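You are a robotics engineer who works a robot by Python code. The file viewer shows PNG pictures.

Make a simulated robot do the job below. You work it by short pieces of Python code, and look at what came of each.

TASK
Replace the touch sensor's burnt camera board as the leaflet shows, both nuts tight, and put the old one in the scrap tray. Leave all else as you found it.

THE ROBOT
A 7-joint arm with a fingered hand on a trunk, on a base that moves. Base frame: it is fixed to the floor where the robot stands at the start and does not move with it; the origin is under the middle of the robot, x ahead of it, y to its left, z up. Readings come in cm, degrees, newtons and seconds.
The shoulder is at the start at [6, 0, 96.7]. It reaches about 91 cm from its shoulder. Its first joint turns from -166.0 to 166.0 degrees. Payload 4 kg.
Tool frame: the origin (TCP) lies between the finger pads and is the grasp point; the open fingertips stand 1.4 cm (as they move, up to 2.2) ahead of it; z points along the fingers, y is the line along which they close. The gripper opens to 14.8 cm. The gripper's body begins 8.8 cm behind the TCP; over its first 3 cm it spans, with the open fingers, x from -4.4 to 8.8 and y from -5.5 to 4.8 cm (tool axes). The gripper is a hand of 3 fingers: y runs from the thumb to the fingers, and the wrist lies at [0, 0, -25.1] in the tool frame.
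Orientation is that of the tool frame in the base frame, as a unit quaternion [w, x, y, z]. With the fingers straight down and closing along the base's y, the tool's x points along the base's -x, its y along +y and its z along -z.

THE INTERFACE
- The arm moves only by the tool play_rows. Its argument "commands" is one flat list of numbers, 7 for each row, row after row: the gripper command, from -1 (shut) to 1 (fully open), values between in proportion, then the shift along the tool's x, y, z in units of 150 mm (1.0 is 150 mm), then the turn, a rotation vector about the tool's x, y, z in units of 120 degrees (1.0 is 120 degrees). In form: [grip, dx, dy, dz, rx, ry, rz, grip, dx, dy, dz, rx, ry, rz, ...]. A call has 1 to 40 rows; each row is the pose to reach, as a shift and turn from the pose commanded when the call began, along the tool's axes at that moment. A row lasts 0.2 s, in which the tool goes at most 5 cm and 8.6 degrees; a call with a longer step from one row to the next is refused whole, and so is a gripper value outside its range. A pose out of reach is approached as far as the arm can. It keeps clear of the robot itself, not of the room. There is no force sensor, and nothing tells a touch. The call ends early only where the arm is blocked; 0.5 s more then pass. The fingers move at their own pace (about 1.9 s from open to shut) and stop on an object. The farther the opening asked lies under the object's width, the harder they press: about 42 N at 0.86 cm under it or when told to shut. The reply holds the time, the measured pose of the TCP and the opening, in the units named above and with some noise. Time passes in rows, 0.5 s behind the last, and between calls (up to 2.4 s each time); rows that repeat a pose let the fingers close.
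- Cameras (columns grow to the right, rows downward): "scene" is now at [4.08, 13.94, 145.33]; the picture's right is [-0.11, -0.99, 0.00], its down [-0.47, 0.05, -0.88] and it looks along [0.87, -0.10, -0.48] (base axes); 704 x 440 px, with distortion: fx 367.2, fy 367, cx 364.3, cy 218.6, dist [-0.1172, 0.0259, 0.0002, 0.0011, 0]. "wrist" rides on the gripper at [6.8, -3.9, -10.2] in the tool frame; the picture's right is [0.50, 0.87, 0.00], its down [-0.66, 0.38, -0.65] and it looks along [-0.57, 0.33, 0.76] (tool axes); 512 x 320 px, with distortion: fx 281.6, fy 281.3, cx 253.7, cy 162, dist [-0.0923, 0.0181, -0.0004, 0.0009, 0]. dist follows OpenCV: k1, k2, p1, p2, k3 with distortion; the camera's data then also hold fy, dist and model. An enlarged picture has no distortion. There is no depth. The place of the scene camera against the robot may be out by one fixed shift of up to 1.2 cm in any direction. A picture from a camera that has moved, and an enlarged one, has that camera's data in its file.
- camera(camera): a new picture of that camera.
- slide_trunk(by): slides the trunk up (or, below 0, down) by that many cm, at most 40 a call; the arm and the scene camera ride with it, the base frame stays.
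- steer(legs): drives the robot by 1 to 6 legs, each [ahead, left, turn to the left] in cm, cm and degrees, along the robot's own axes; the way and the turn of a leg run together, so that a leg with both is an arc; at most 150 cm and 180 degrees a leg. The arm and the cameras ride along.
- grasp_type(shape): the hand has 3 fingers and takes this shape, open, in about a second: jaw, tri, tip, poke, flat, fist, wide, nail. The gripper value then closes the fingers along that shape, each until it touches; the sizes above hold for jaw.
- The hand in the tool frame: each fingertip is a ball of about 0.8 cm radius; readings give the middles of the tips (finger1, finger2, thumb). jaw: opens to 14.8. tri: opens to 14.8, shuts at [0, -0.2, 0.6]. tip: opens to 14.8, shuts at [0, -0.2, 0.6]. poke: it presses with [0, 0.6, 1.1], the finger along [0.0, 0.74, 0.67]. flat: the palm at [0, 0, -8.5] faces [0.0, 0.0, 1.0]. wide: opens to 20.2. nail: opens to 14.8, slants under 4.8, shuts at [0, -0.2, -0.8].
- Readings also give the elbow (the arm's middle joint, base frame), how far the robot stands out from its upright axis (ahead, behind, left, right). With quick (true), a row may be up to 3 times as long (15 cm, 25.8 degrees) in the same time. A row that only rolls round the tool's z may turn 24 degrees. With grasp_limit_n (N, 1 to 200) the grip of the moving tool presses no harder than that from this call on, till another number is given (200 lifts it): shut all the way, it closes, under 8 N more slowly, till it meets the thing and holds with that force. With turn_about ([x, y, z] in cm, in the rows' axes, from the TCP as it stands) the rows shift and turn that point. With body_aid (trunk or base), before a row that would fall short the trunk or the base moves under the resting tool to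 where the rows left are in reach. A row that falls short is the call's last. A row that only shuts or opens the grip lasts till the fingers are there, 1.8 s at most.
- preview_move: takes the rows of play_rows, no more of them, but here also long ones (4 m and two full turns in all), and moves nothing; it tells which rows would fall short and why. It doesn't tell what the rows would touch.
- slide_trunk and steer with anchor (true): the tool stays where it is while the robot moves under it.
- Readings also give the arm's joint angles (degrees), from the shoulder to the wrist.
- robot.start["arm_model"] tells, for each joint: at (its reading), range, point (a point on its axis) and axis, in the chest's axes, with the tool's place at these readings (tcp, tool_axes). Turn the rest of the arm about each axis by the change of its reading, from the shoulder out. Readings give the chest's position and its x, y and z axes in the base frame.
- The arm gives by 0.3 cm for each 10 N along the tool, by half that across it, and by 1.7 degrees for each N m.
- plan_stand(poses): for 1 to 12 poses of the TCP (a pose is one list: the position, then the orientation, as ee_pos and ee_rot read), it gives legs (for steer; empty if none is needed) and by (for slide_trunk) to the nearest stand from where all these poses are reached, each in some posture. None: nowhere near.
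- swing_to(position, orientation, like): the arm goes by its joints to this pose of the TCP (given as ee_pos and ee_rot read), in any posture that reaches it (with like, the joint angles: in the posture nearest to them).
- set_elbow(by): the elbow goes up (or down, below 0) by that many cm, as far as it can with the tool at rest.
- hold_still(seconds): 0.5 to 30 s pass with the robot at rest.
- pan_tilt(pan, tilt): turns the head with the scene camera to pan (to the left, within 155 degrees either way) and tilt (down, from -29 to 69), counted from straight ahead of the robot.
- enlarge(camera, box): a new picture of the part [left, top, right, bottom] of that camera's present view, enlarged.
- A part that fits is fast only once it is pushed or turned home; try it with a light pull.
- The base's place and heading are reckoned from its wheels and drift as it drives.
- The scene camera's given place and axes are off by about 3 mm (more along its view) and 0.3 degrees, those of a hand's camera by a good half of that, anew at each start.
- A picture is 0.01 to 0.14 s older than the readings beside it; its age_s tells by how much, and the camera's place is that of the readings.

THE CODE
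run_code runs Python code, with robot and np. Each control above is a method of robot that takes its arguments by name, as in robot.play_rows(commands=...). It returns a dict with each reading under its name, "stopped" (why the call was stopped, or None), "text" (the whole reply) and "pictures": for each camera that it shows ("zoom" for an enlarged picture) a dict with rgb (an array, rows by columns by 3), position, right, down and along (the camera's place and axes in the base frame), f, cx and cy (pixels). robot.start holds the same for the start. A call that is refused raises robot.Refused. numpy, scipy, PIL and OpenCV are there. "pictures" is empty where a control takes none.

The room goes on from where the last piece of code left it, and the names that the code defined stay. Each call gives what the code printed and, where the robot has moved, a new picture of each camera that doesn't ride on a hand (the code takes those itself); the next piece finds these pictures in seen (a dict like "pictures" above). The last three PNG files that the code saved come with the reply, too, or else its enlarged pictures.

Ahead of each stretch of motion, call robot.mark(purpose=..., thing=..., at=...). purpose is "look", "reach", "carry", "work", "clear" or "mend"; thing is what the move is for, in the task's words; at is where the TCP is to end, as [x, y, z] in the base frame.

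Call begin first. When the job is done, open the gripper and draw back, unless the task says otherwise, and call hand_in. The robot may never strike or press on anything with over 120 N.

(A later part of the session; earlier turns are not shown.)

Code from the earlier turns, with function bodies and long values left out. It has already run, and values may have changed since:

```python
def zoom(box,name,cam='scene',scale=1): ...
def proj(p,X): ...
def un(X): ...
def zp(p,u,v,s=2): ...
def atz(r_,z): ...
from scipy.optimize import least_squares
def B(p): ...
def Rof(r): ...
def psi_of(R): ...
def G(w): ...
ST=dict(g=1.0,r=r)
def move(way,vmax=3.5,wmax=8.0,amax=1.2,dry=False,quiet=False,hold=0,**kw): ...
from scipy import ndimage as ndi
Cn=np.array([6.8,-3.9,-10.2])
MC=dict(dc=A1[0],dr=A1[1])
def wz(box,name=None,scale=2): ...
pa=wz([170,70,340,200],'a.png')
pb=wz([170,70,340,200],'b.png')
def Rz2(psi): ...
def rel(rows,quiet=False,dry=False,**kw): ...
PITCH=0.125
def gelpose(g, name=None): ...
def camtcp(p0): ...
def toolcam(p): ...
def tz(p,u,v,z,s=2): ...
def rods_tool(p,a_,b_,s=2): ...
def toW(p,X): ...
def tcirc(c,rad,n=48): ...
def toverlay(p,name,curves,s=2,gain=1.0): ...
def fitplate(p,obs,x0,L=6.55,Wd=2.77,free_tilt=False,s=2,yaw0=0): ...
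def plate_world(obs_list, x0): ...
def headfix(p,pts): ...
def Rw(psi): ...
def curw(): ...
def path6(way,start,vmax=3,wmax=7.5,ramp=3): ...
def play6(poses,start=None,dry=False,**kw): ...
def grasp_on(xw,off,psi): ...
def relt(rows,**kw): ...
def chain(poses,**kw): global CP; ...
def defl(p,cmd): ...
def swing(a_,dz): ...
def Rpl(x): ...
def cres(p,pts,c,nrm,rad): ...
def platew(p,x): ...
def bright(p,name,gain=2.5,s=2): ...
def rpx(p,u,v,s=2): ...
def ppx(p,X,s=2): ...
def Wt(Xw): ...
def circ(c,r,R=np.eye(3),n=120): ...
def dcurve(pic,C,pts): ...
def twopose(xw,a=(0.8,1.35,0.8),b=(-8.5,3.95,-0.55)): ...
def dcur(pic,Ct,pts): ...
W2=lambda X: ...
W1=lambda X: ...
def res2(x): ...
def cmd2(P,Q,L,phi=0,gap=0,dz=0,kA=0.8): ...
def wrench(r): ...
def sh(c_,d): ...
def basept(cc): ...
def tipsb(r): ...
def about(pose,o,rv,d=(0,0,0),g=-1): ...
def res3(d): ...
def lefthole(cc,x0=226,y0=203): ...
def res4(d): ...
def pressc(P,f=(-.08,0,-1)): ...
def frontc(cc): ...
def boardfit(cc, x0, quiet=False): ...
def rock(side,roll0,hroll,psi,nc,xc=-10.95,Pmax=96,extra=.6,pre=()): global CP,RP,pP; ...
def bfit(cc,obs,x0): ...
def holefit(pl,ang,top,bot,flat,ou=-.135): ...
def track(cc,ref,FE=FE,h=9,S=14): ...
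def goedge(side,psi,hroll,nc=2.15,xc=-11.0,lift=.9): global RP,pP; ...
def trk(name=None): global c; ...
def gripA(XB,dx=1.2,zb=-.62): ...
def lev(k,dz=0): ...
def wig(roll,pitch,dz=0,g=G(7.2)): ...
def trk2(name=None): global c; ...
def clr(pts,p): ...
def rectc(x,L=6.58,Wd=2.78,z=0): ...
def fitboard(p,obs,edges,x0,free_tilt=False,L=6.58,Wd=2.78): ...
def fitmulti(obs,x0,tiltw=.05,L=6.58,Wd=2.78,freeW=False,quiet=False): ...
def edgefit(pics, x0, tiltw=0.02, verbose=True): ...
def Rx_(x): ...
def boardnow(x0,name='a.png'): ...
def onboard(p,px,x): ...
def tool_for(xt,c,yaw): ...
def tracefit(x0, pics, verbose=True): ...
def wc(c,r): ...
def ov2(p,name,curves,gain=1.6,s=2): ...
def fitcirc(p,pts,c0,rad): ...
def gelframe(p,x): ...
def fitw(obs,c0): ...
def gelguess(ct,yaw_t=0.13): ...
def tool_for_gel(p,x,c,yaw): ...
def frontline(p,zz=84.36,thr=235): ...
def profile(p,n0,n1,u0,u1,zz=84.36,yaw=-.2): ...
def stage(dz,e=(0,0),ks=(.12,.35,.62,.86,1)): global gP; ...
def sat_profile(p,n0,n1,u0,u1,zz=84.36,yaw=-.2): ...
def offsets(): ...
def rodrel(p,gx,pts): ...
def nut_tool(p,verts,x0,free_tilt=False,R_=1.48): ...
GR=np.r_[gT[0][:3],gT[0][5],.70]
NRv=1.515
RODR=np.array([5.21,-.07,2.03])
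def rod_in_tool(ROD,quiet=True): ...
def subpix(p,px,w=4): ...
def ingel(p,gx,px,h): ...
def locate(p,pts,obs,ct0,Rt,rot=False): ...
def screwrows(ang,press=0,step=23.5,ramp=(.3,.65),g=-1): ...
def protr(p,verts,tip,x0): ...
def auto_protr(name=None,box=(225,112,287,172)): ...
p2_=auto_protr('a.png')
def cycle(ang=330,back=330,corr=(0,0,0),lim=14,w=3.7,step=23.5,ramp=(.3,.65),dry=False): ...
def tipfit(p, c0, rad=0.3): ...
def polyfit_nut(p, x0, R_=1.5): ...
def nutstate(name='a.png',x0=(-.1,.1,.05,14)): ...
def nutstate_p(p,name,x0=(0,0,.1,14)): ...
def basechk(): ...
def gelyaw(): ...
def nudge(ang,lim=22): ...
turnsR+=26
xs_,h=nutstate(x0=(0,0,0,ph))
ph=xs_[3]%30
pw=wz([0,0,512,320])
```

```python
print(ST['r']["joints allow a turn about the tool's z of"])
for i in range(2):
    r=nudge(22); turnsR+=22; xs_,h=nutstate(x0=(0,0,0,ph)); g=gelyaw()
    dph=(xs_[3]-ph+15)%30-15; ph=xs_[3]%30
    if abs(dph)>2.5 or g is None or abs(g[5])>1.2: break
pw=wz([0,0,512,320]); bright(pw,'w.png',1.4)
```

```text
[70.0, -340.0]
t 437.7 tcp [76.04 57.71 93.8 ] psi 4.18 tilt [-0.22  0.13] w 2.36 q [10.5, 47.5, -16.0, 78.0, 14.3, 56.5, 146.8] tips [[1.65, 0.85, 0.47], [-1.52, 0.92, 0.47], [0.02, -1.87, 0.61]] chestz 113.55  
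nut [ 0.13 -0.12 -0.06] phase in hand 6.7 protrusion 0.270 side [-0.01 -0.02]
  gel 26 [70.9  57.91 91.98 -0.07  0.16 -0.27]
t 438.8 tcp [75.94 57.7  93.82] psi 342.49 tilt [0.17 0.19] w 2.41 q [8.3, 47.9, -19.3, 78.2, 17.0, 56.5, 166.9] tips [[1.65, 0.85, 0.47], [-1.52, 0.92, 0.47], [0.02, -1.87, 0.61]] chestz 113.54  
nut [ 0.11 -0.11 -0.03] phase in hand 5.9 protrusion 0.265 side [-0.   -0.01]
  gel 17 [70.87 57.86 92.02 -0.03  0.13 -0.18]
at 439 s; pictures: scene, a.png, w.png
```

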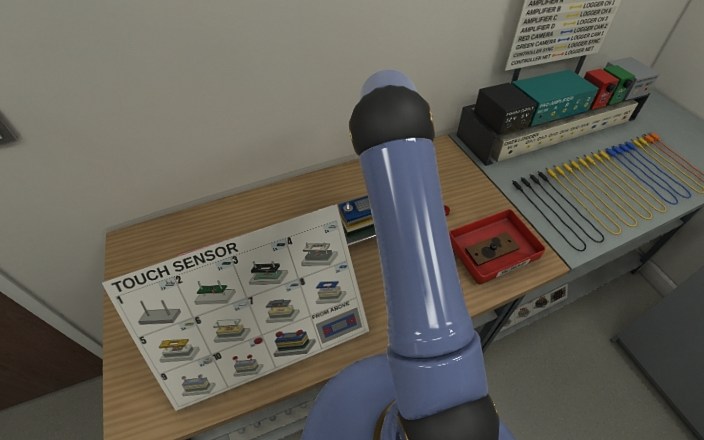

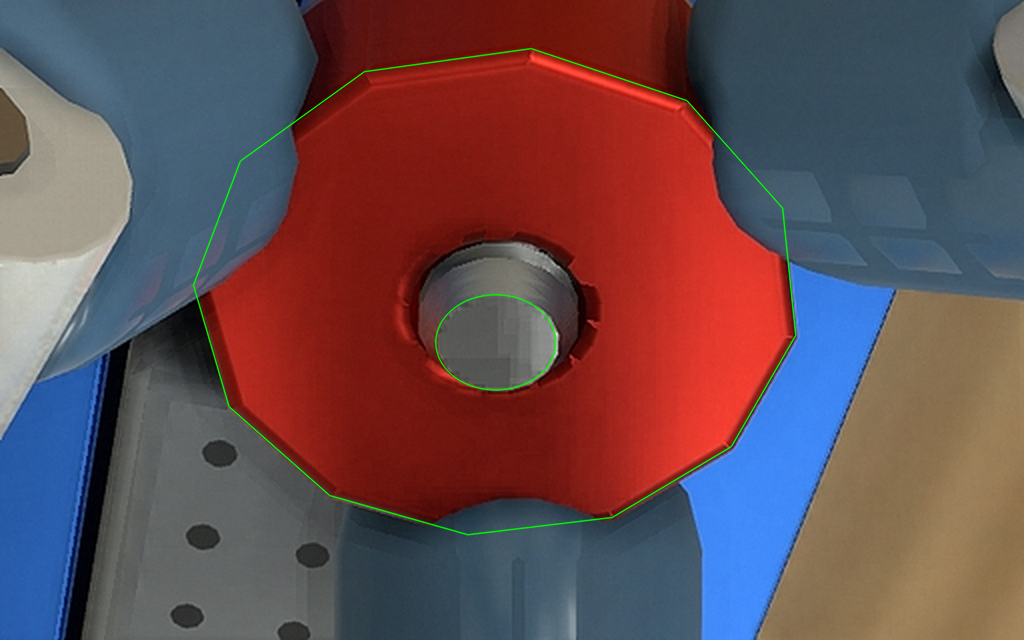

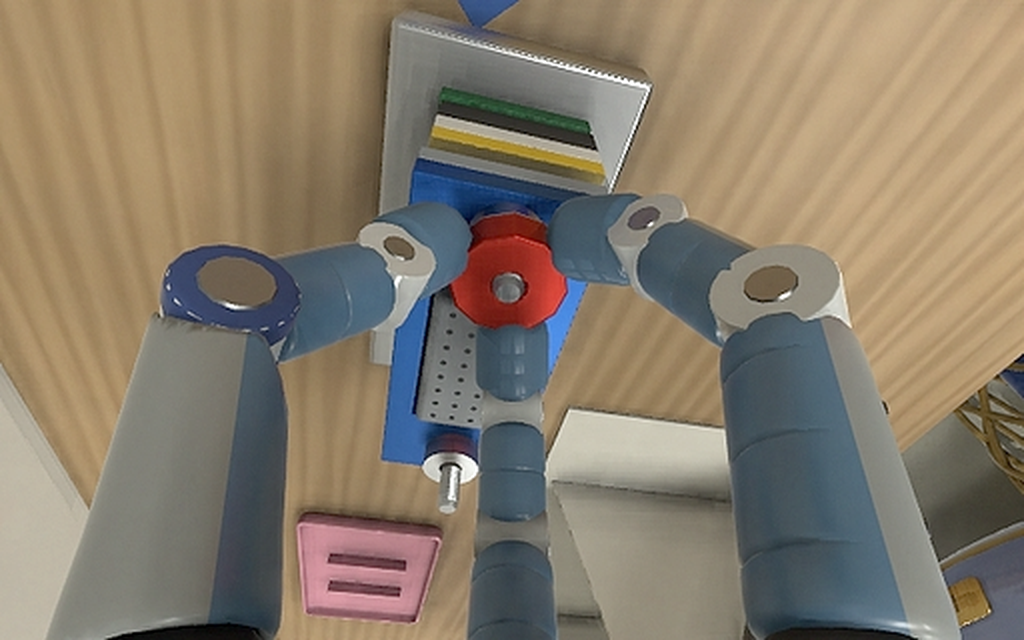

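```python
X1,_=rod_in_tool(RODR); e=Rz2(-17.5)@(np.array([.1,-.11])-[0,.03])*.8
r=cycle(30,189,(*e,.03),lim=22,step=10); turnsR+=30
xs_,h=nutstate(); g=gelyaw(); ph=xs_[3]%30
for i in range(5):
    if g is None or abs(g[5])>1.2 or abs(ph-13)>6: break
    r=nudge(20); turnsR+=20; xs_,h=nutstate(x0=(0,0,0,ph)); g=gelyaw()
    dph=(xs_[3]-ph+15)%30-15; ph=xs_[3]%30
    if abs(dph)>2.5: break
pw=wz([0,0,512,320]); bright(pw,'w.png',1.4); ZP=zoom([365,175,410,215],'c.png',scale=2); bright(ZP,'c.png',1.8)
```

```text
gel n=17 rms 0.03 work [ work [70.87 57.86 92.02 -0.03  0.13 -0.19] rod tip in tool [ 0.11 -0.11 -0.22]
t 444.7 tcp [76.23 57.87 93.98] psi 141.39 tilt [ 0.16 -0.2 ] w 2.45 q [29.6, 47.8, 15.3, 77.2, -13.7, 56.9, 27.4] tips [[1.67, 0.79, 0.44], [-1.2, 1.12, 0.5], [-0.03, -1.96, 0.49]] chestz 113.58  
nut [ 0.14 -0.2   0.03] phase in hand 28.9 protrusion 0.258 side [-0.   -0.01]
  gel 16 [70.84 57.89 92.07 -0.06 -0.02 -0.14]
at 445 s; pictures: scene, a.png, w.png, c.png
```

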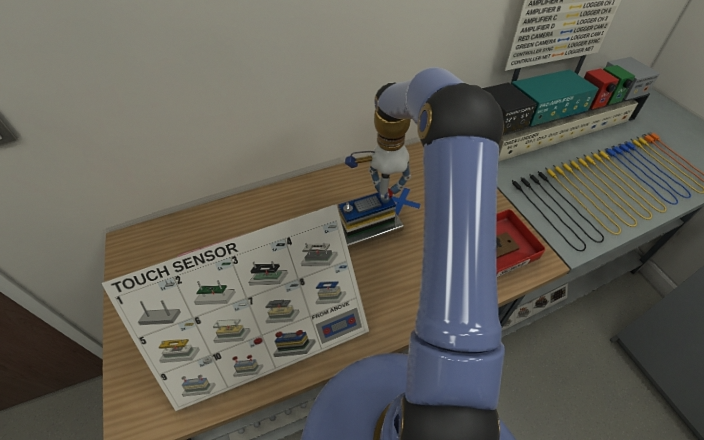

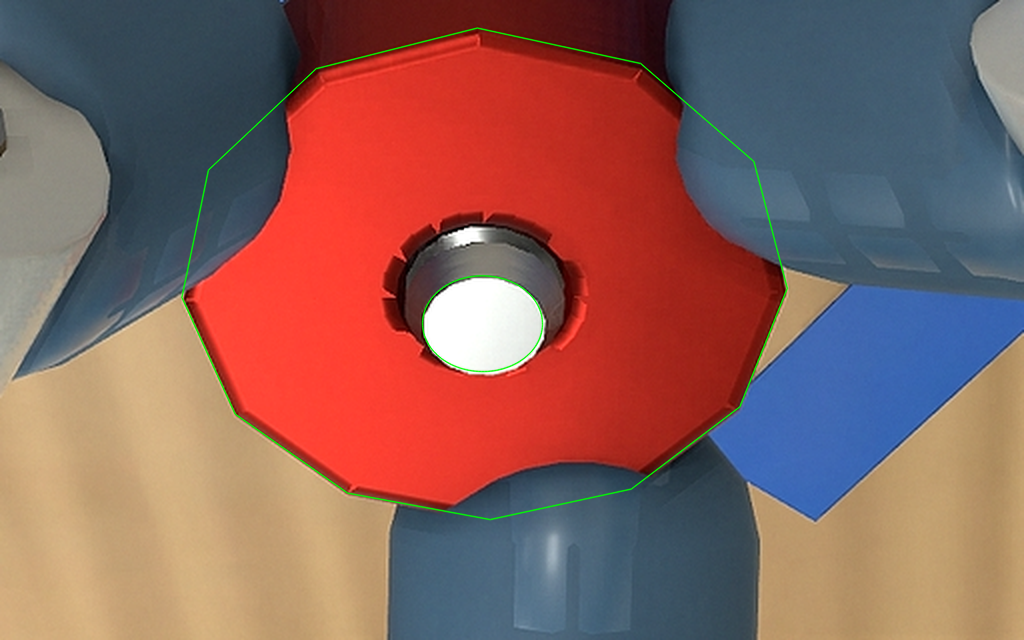

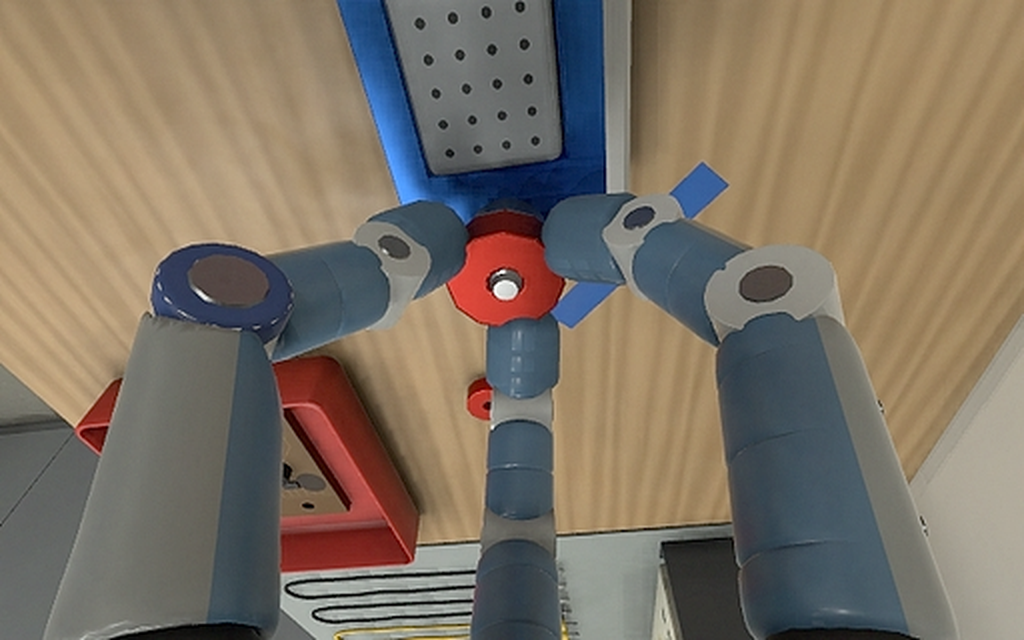

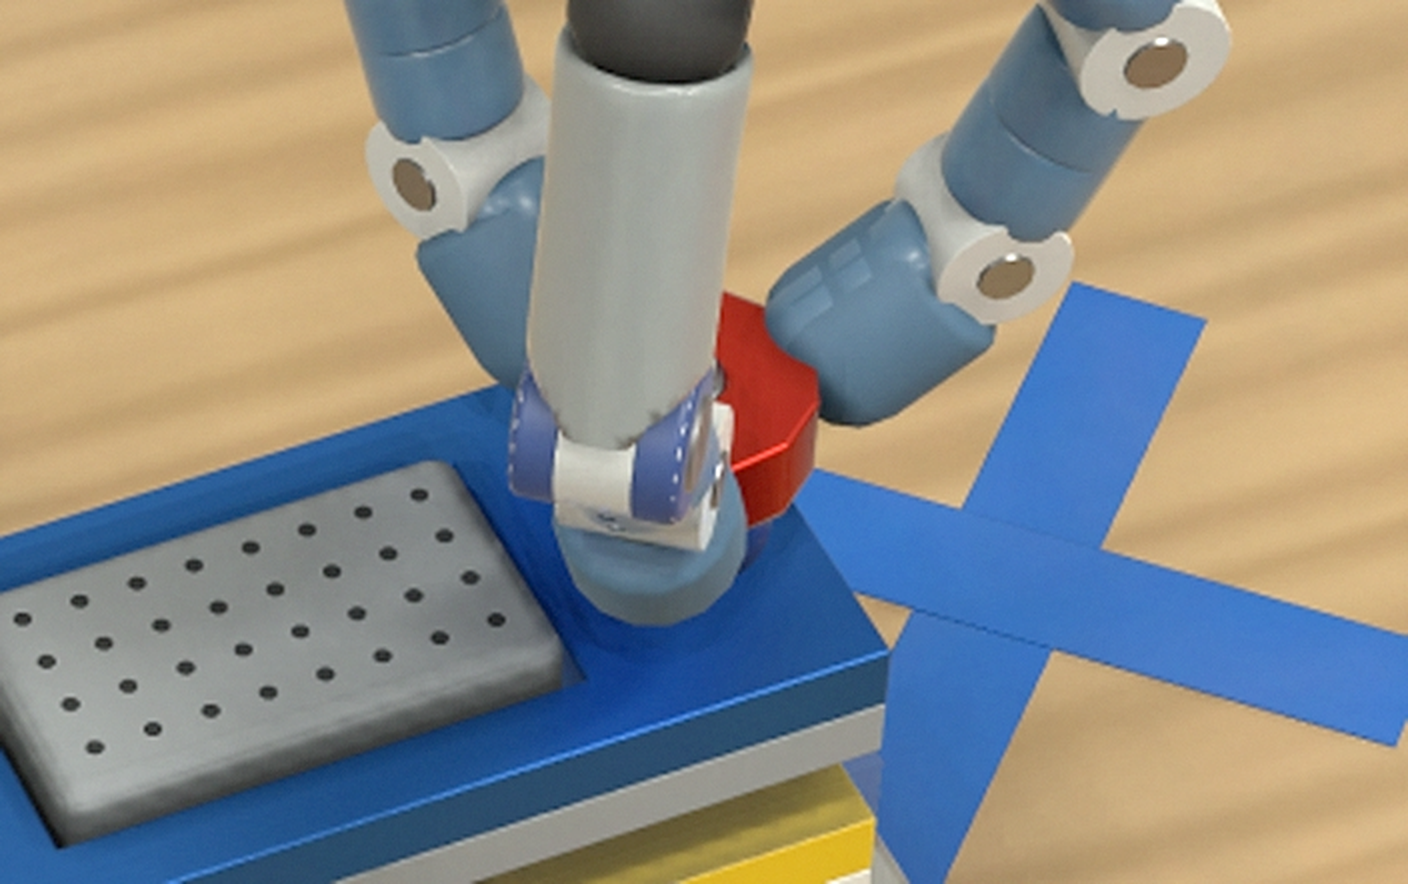

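```python
e=Rz2(141.4)@np.array([.06,-.1])
r=rel([(-1,*(e*k),0,-18*k) for k in (.2,.5,.8,1)],grasp_limit_n=22); turnsR+=18
xs_,h=nutstate(x0=(.1,-.1,0,12)); g=gelyaw(); print('nut vertex heading in the room',(psi_of(Rof(r))-xs_[3])%30,'before',(141.39-28.9)%30,'before that',(342.49-5.9)%30)
```

```text
t 445.8 tcp [76.21 57.83 93.97] psi 123.67 tilt [ 0.13 -0.22] w 2.48 q [27.0, 47.3, 11.0, 77.2, -9.9, 56.6, 42.7] tips [[1.55, 0.94, 0.49], [-1.25, 1.16, 0.46], [-0.03, -1.96, 0.49]] chestz 113.58  
nut [ 0.03 -0.15  0.09] phase in hand 1.9 protrusion 0.258 side [-0.01 -0.02]
  gel 20 [70.84 57.88 92.06 -0.    0.02 -0.15]
nut vertex heading in the room 1.8131230498393478 before 22.48999999999998 before that 6.590000000000032
at 446 s; pictures: scene, a.png
```

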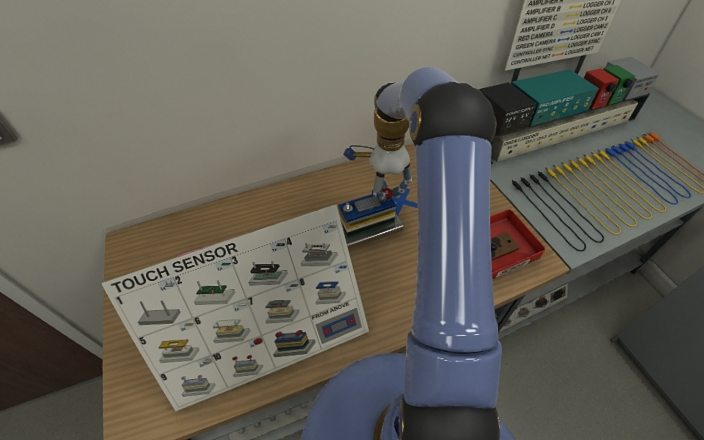

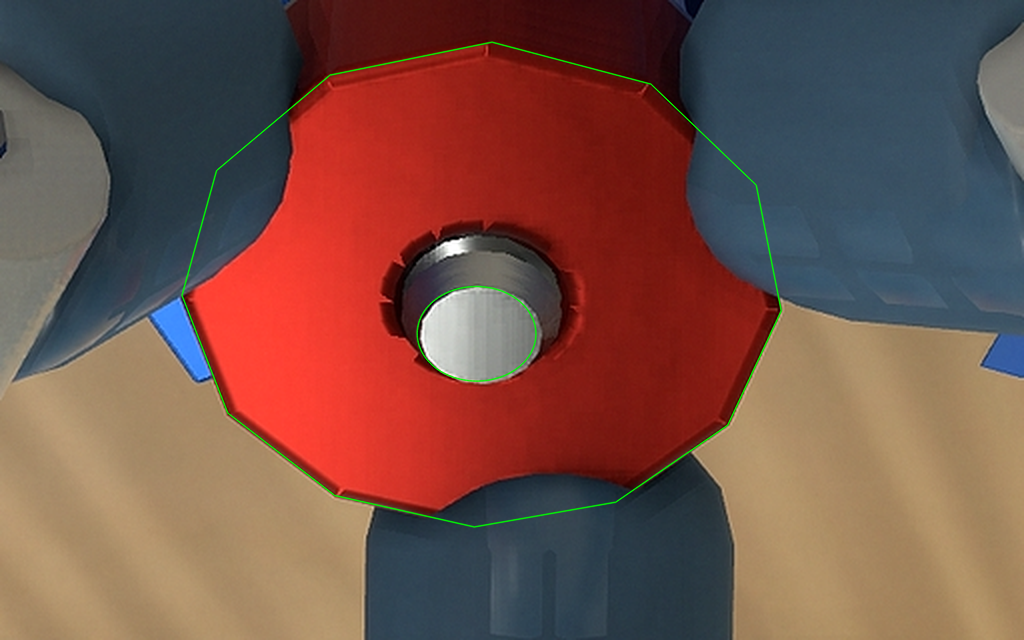

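```python
def tipfit2(p,c0,rad=.295):
    g=ndi.gaussian_filter(np.log(p['rgb'].astype(float)[...,1]+10),.7); q=toolcam(p); c=np.array(c0,float); u_=circ(np.zeros(3),1,n=73)[:-1]; rs=np.linspace(.24,.35,45)
    for it in range(3):
        E=[];W=[]
        for u in u_:
            v=ndi.map_coordinates(g,proj(q,c+rs[:,None]*u).T[::-1],order=1); dv=np.abs(np.gradient(v)); i=np.argmax(dv[2:-2])+2; w=dv[i-2:i+3]; E.append((c+u*(rs[i-2:i+3]@w/w.sum()))[:2]); W.append(min(dv[i],.03))
        E=np.array(E);W=np.array(W)/max(W)
        s=least_squares(lambda y:W*(np.linalg.norm(E-y[:2],axis=1)-y[2]),[*c[:2],rad],loss='cauchy',f_scale=.005); c[:2]=s.x[:2]
    return c,s.x[2]
HIST=[]
def nutstate(name='a.png',x0=(0,0,0,14),p=None):
    p=p or wz([218,108,292,178]); x=polyfit_nut(p,x0); t,rad=tipfit2(p,tipfit(p,x[:3])); o=Cn+MC['dc']; d=t-o; k=np.dot(x[:2]-o[:2],d[:2])/np.dot(d[:2],d[:2]); Y=o+k*d
    th=np.radians(x[3]+30*np.arange(13)); HIST.append(p)
    if name: toverlay(p,name,[np.c_[1.5*np.cos(th),1.5*np.sin(th),0*th]+x[:3],circ(t,rad)],gain=1.5)
    print('nut',x[:3].round(2),'phase in hand %.1f room %.1f'%(x[3]%30,(psi_of(p['R'])-x[3])%30),'protrusion %.3f'%(x[2]-Y[2]),'side',(Y[:2]-x[:2]).round(2),'r %.3f'%rad); return x,x[2]-Y[2]
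for i in range(2): xs_,h=nutstate(x0=(0,-.1,0.1,2))
nutstate(None,p=pa); nutstate(None,p=pb); nutstate(None,p=p2_)
ZP=zoom([376,183,400,205],'c.png',scale=2); bright(ZP,'c.png',2)
```

```text
nut [ 0.04 -0.15  0.09] phase in hand 1.8 room 1.8 protrusion 0.272 side [-0.   -0.01] r 0.306
nut [ 0.04 -0.15  0.09] phase in hand 1.8 room 1.8 protrusion 0.272 side [-0.   -0.01] r 0.306
nut [ 0.05  0.14 -0.13] phase in hand 14.5 room 29.7 protrusion 0.242 side [0. 0.] r 0.307
nut [ 0.08  0.14 -0.08] phase in hand 11.4 room 3.0 protrusion 0.221 side [-0. -0.] r 0.309
nut [-0.1   0.11 -0.01] phase in hand 14.6 room 21.4 protrusion -0.182 side [-0. -0.] r 0.293
at 446 s; pictures: a.png, c.png
```

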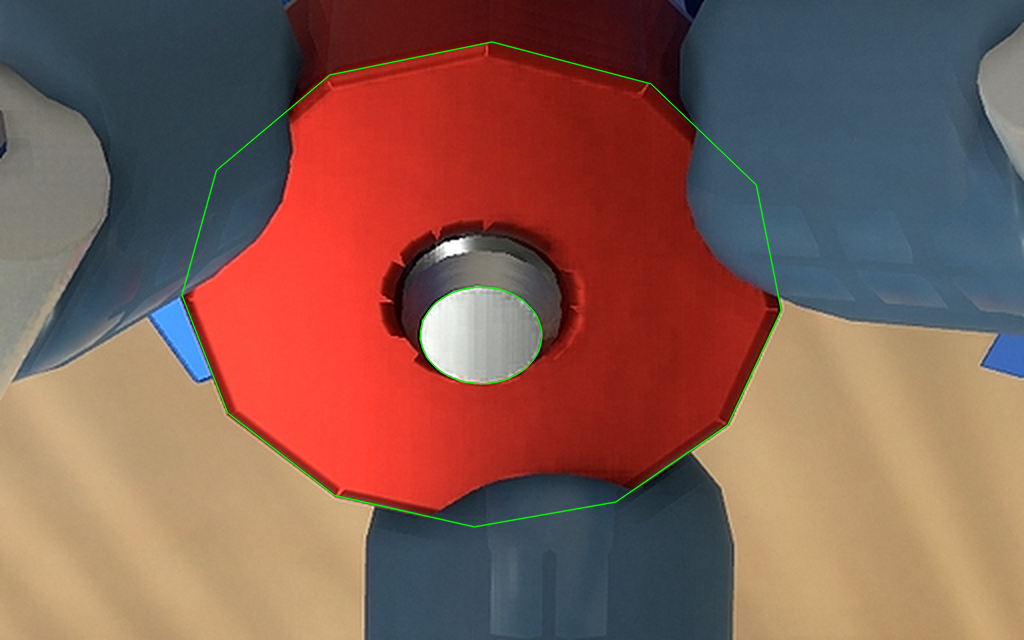

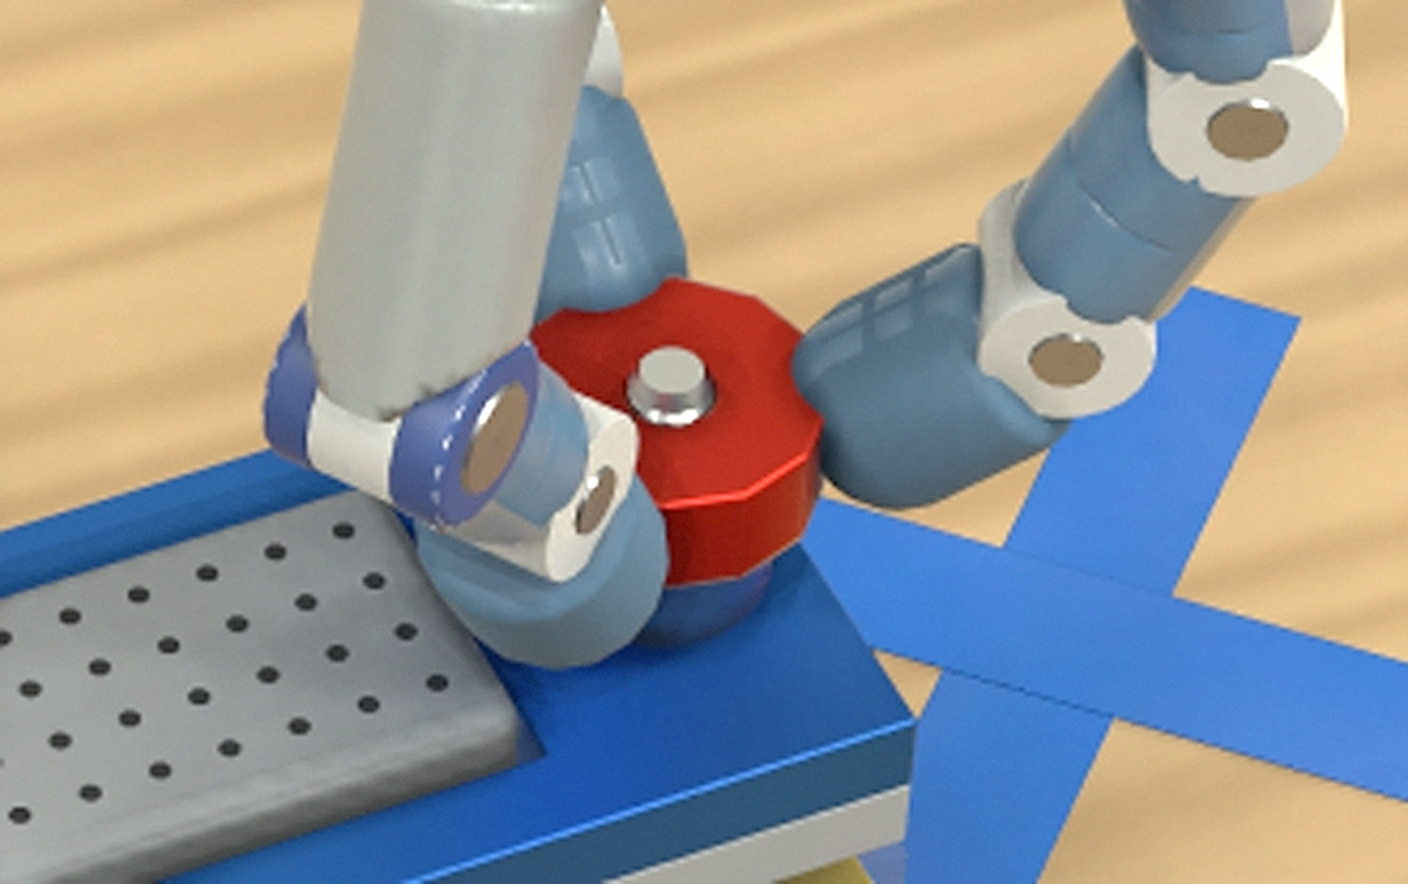

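```python
def tighten(n,ang=20,lim=22):
    global xs_,h,turns
    for i in range(n):
        room=psi_of(HIST[-1]['R'])-xs_[3] if False else RM[0]
        r=nudge(ang,lim); xs_,h=nutstate(x0=(*xs_[:3],xs_[3])); g=gelyaw()
        RM[0]=psi_of(Rof(r))-xs_[3]; moved=(room-RM[0]+4)%30-4; print('  nut turned %.1f of %d'%(moved,ang))
        if moved<ang*.6 or (g is not None and abs(g[5]-GR[3])>1.2): print('STOP'); return True
    return False
RM=[psi_of(Rof(ST['r']))-xs_[3]]
tighten(4)
pw=wz([0,0,512,320]); bright(pw,'w.png',1.4)
```

```text
t 447.2 tcp [76.29 57.92 93.93] psi 103.71 tilt [0.24 0.09] w 2.48 q [24.0, 46.6, 6.0, 77.9, -5.6, 55.5, 60.0] tips [[1.41, 1.06, 0.47], [-1.39, 1.04, 0.51], [-0.03, -1.96, 0.49]] chestz 113.58  
nut [ 0.06 -0.19  0.04] phase in hand 1.7 room 11.9 protrusion 0.282 side [0. 0.] r 0.305
  gel 28 [70.91 58.   92.02 -0.09  0.02 -0.14]
  nut turned 19.8 of 20
t 448.4 tcp [76.31 57.87 93.92] psi 83.62 tilt [ 0.19 -0.18] w 2.51 q [22.1, 46.6, 3.0, 77.5, -2.9, 56.0, 78.3] tips [[1.41, 1.06, 0.47], [-1.44, 1.03, 0.5], [0.0, -2.07, 0.54]] chestz 113.48  
nut [ 0.01 -0.2   0.08] phase in hand 3.2 room 20.4 protrusion 0.285 side [-0. -0.] r 0.306
  gel 28 [70.92 58.01 92.01 -0.18  0.13 -0.26]
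  nut turned 21.6 of 20
t 449.5 tcp [76.31 57.76 93.92] psi 63.57 tilt [ 0.2 -0.1] w 2.51 q [19.0, 46.6, -2.0, 77.4, 1.4, 56.2, 95.6] tips [[1.46, 0.92, 0.47], [-1.44, 1.03, 0.5], [0.0, -2.07, 0.54]] chestz 113.48  
nut [-0.01 -0.18  0.1 ] phase in hand 1.2 room 2.4 protrusion 0.286 side [-0. -0.] r 0.307
  gel 16 [70.94 57.97 92.02 -0.11  0.16 -0.28]
  nut turned 18.0 of 20
t 450.6 tcp [76.39 57.83 93.87] psi 43.66 tilt [0.23 0.12] w 2.53 q [16.1, 46.7, -6.9, 77.6, 5.8, 55.8, 112.7] tips [[1.51, 0.65, 0.51], [-1.31, 1.41, 0.57], [0.0, -2.07, 0.54]] chestz 113.48  
nut [-0.28 -0.2   0.1 ] phase in hand 11.0 room 2.7 protrusion 0.279 side [0. 0.] r 0.306
  no dots
  nut turned -0.3 of 20
STOP
at 451 s; pictures: scene, a.png, w.png
```

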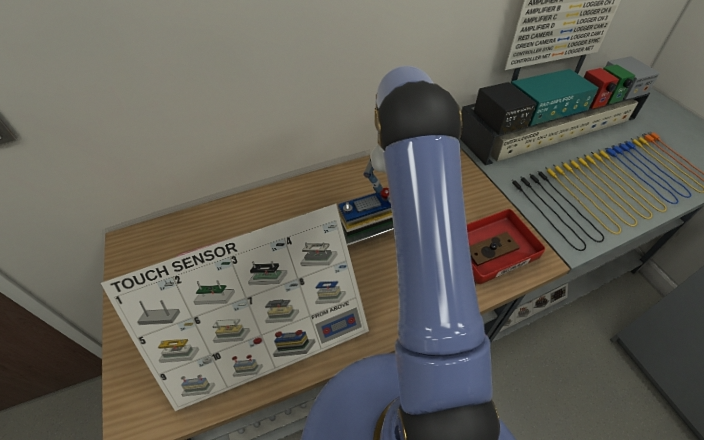

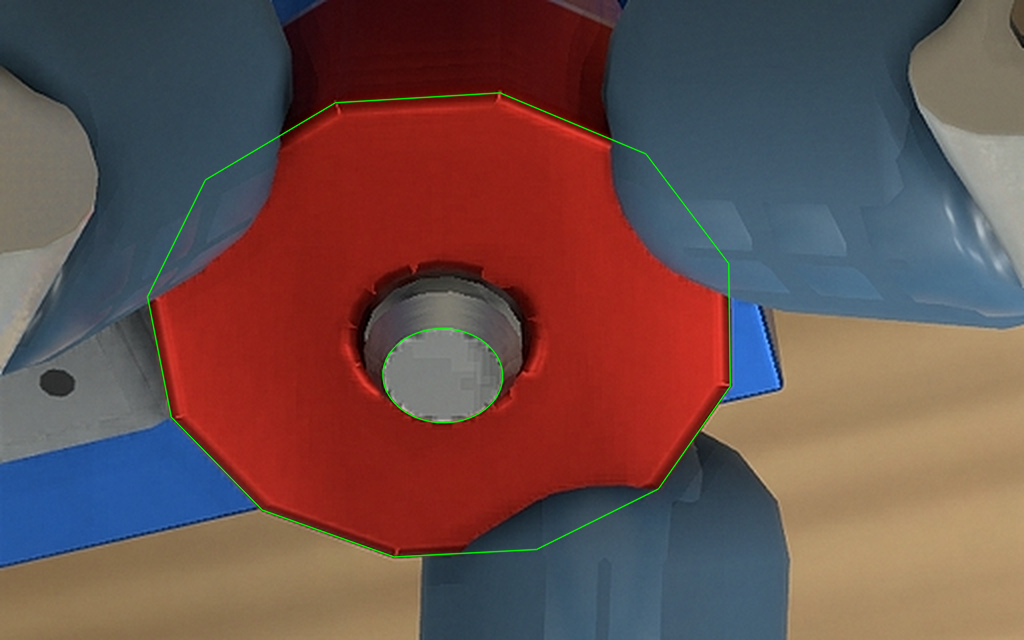

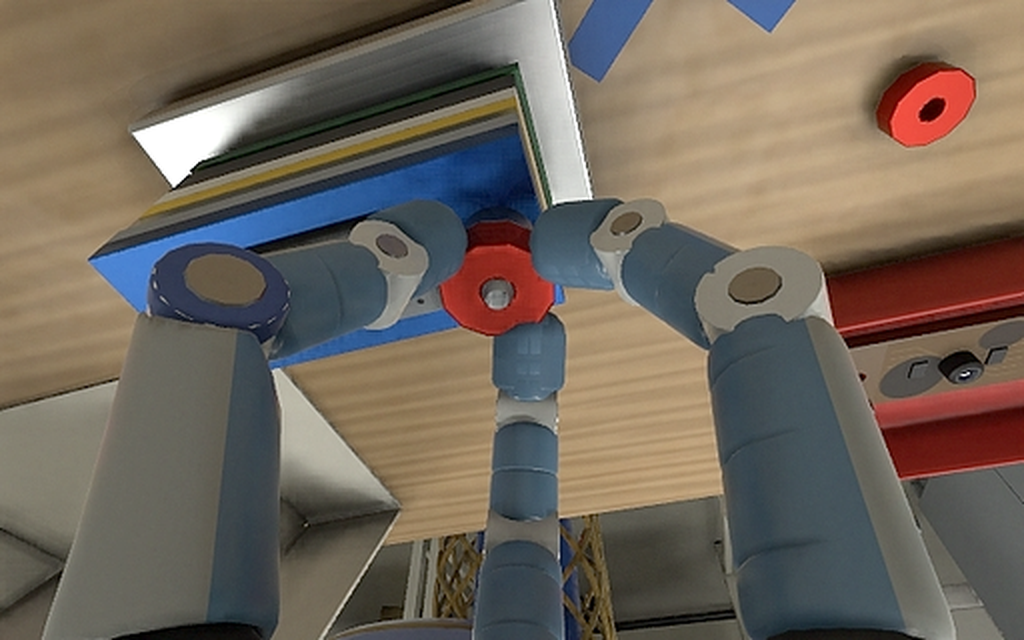

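```python
def basepose(p,pxs):
    for nm,px,z in pxs: print('  ',nm,un(atz(zp(p,*px),z)).round(2))
basepose(pw,[('blue BL (exp 64.3,60.75)',(89,261),91.5),('blue BR (exp 77.45,60.7)',(519,123),91.5),('base BL (exp 62.55,62.6)',(131,130),84.39),('tape (exp 80.3,67.5 / 79.1,66.2)',(600,82),82.28)])
e=Rz2(43.7)@np.array([-.15,-.1])
r=rel([(-1,*(e*k),0,-16*k) for k in (.2,.5,.8,1)],grasp_limit_n=22)
xs_,h=nutstate(x0=(-.1,-.1,0.1,25)); g=gelyaw()
pw=wz([0,0,512,320]); bright(pw,'w.png',1.4)
```

```text
blue BL (exp 64.3,60.75) [64.39 60.67 91.5 ]
   blue BR (exp 77.45,60.7) [77.56 60.96 91.5 ]
   base BL (exp 62.55,62.6) [62.72 62.46 84.39]
   tape (exp 80.3,67.5 / 79.1,66.2) [80.45 58.45 82.28]
t 451.9 tcp [76.27 57.85 93.8 ] psi 27.83 tilt [0.32 0.  ] w 2.54 q [13.5, 47.0, -10.9, 77.6, 9.0, 56.1, 126.6] tips [[1.66, 0.43, 0.49], [-1.08, 1.63, 0.51], [-0.07, -1.98, 0.55]] chestz 113.45  
nut [-0.24 -0.11  0.05] phase in hand 24.6 room 3.1 protrusion 0.287 side [0. 0.] r 0.307
  gel 13 [70.81 57.93 91.94 -0.13  0.29 -0.17]
at 452 s; pictures: scene, a.png, w.png
```

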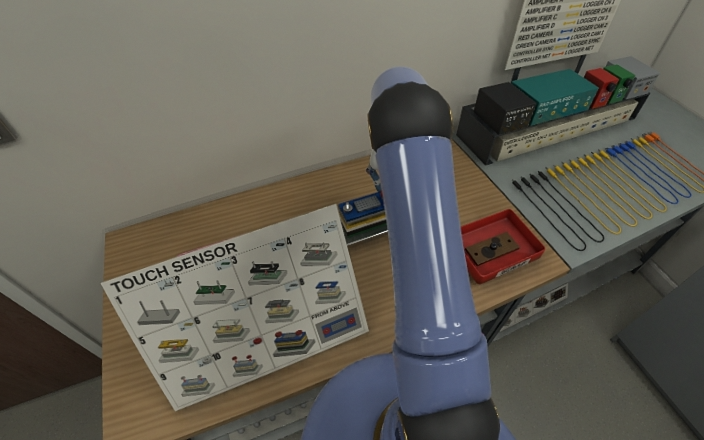

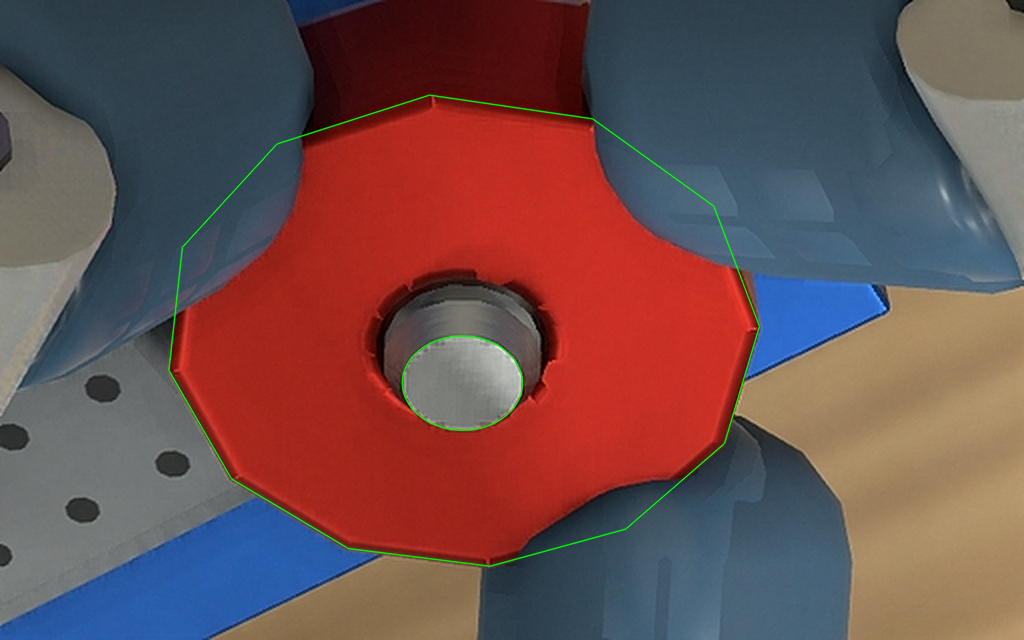

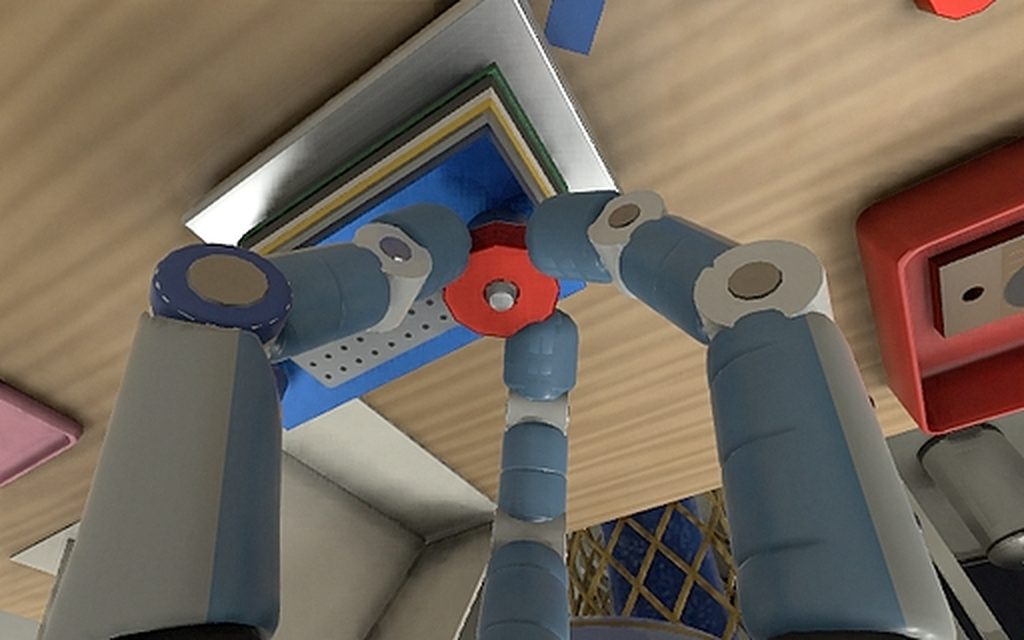

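```python
robot.mark(purpose='clear',thing='right nut',at=list(map(float,B([76.2,57.85,96.3]))))
r=rel([(G(4.6),0,0,0,0),(G(4.6),0,0,.5,0),(G(4.6),0,0,1.5,4),(G(4.6),.3,0,2.5,11)],quiet=True)
xs_,h=None,None; NB=np.array([92.62,54.3]); print(ST['psi'])
robot.mark(purpose='reach',thing='left nut',at=list(map(float,B([*NB,83.7]))))
way=[(81,57.2,97.3,80,G(4.5)),(88,55.5,94.5,145,G(4.4)),(92,54.5,89.5,192,G(4.4)),(*NB,85.9,210,G(4.4))]
r=move(way,vmax=2.6,wmax=17,amax=.9,quick=True)
pV=wz([215,72,300,150]); bright(pV,'a.png',2.0); ZP=zoom([325,160,425,250],'c.png',scale=2)
```

```text
38.400000000000176
t 456.9 tcp [92.52 54.31 85.95] psi 210.37 tilt [-0.32 -0.17] w 4.42 q [49.2, 65.3, 26.4, 61.1, -27.7, 59.5, -52.5] tips [[2.65, 1.47, 0.59], [-2.54, 1.46, 0.59], [0.05, -2.96, 0.57]] chestz 113.57
at 457 s; pictures: scene, a.png, c.png
```

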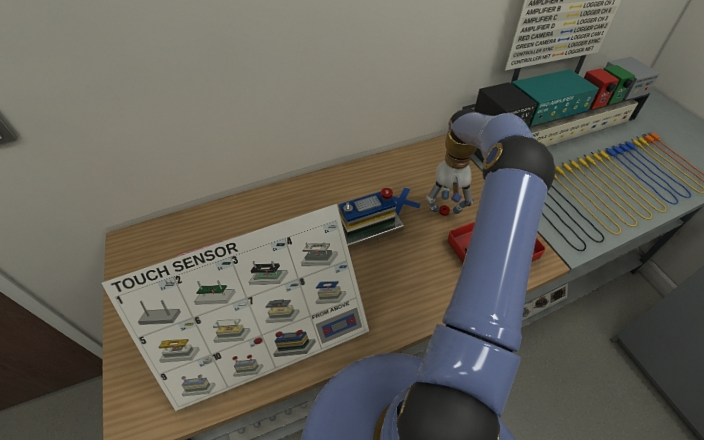

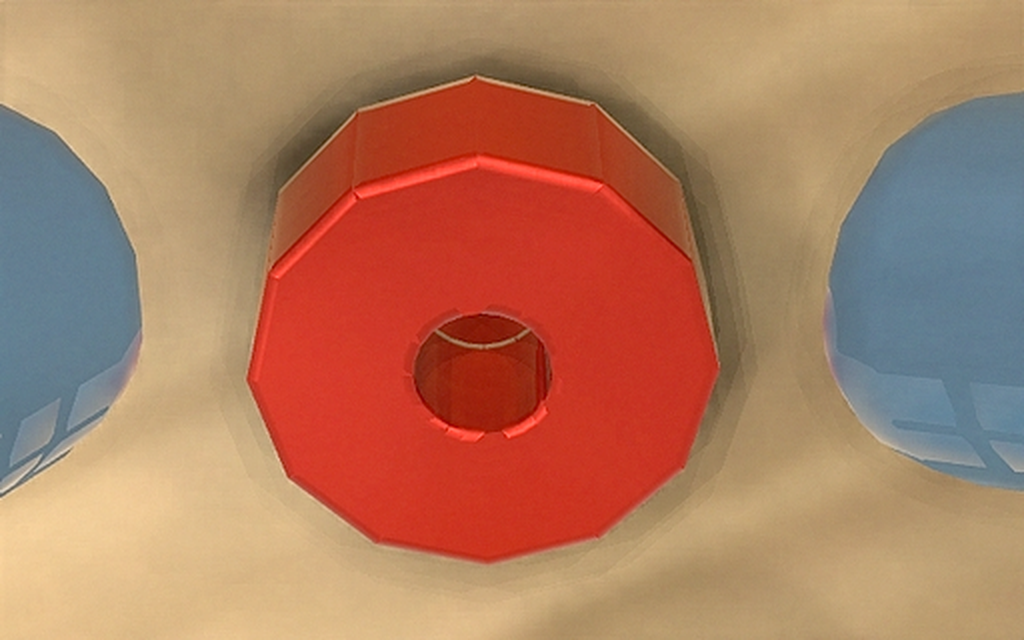

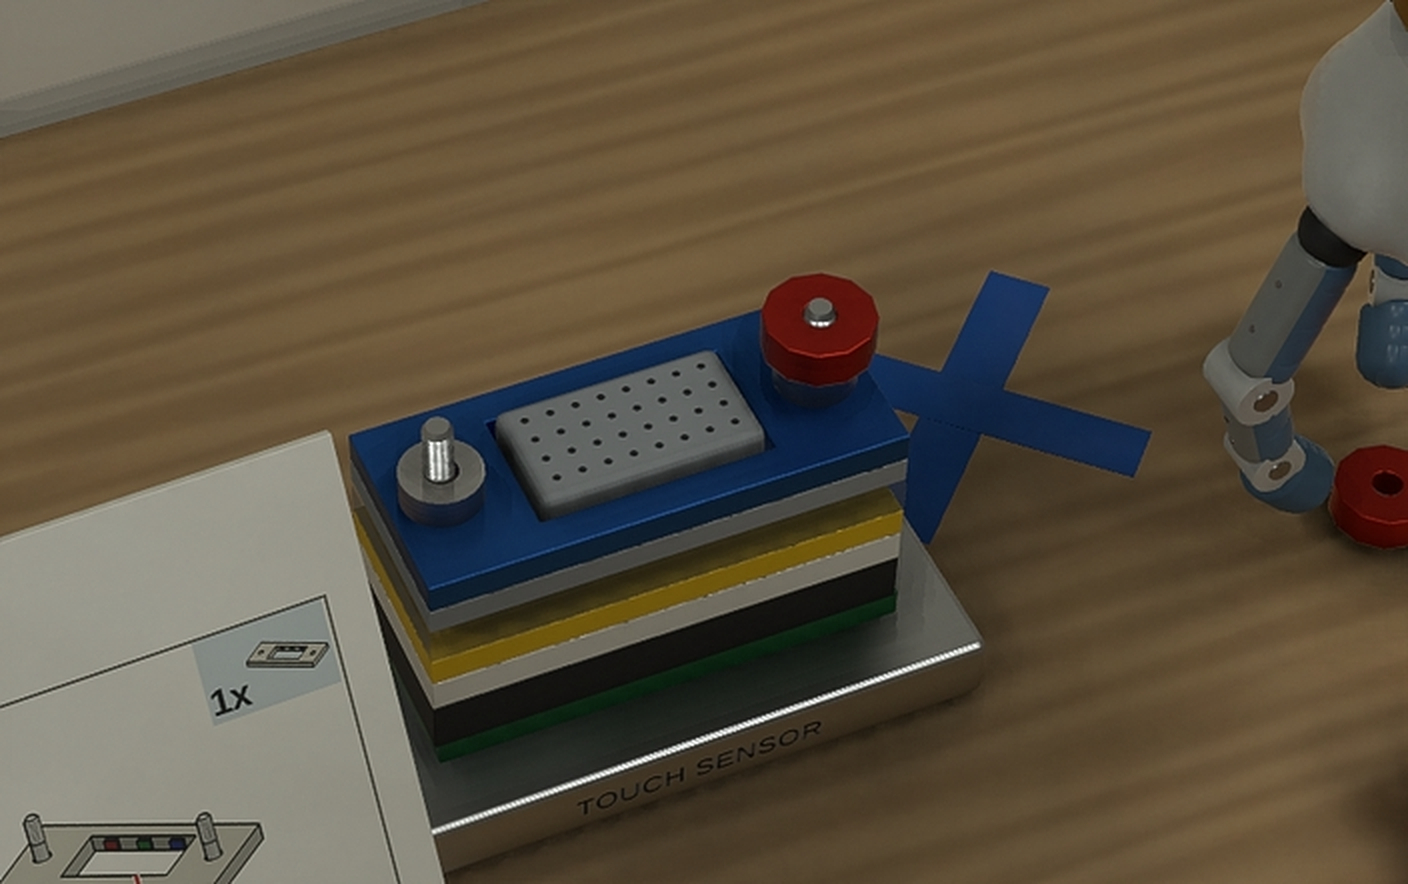

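```python
xn=nut_tool(pV,[(478,155),(604,182),(693,262),(720,365),(685,468),(599,537),(488,563),(376,541),(287,475),(248,378),(271,272),(354,189)],[0,0,2.2],R_=NRv)
dpsi=(15-xn[3])%30; e=Rz2(210.4)@xn[:2]; D=xn[2]-.2; g=G(4.2); print(e,D,dpsi)
r=rel([(g,e[0]*a,e[1]*a,-D*k,dpsi*b) for a,k,b in ((.4,.2,.33),(.85,.58,.7),(1,.9,1),(1,1,1))]+[(-1,*e,-D,dpsi)]*2,grasp_limit_n=12)
robot.mark(purpose='carry',thing='left nut',at=list(map(float,B([65.65,57.93,94.4]))))
u0,n0,z0=un(np.array(r['ee_pos'])); ps=ST['psi']
r=move([(u0,n0,86,ps+2,-1),(90,55,92,ps+18,-1),(83,56.5,97,ps+40,-1),(74,57.8,98.6,ps+62,-1),(65.3,58.3,98.0,300,-1)],vmax=2.6,amax=.9)
pX=wz([0,0,512,320]); bright(pX,'w.png',1.5)
pX1=wz([205,65,310,175]); bright(pX1,'a.png',1.8)
```

```text
nut [-0.03  0.02  2.36 28.59  0.   -0.  ] rms 0.82
[0.02 0.03] 2.159370460902879 16.41440248315279
t 459.5 tcp [92.61 54.37 83.79] psi 226.32 tilt [-0.23 -0.12] w 2.53 q [49.9, 68.2, 28.4, 60.3, -31.1, 58.6, -67.0] tips [[1.73, 1.05, 0.67], [-1.7, 0.91, 0.6], [-0.05, -2.1, 0.48]] chestz 113.57  
t 463.2 tcp [65.32 58.29 97.96] psi 300.23 tilt [0.11 0.12] w 2.53 q [39.2, 48.9, 49.0, 83.3, -38.9, 65.4, -103.4] tips [[1.71, 0.97, 0.67], [-1.63, 1.03, 0.48], [-0.05, -2.1, 0.48]] chestz 113.54
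at 463 s; pictures: scene, w.png, a.png
```

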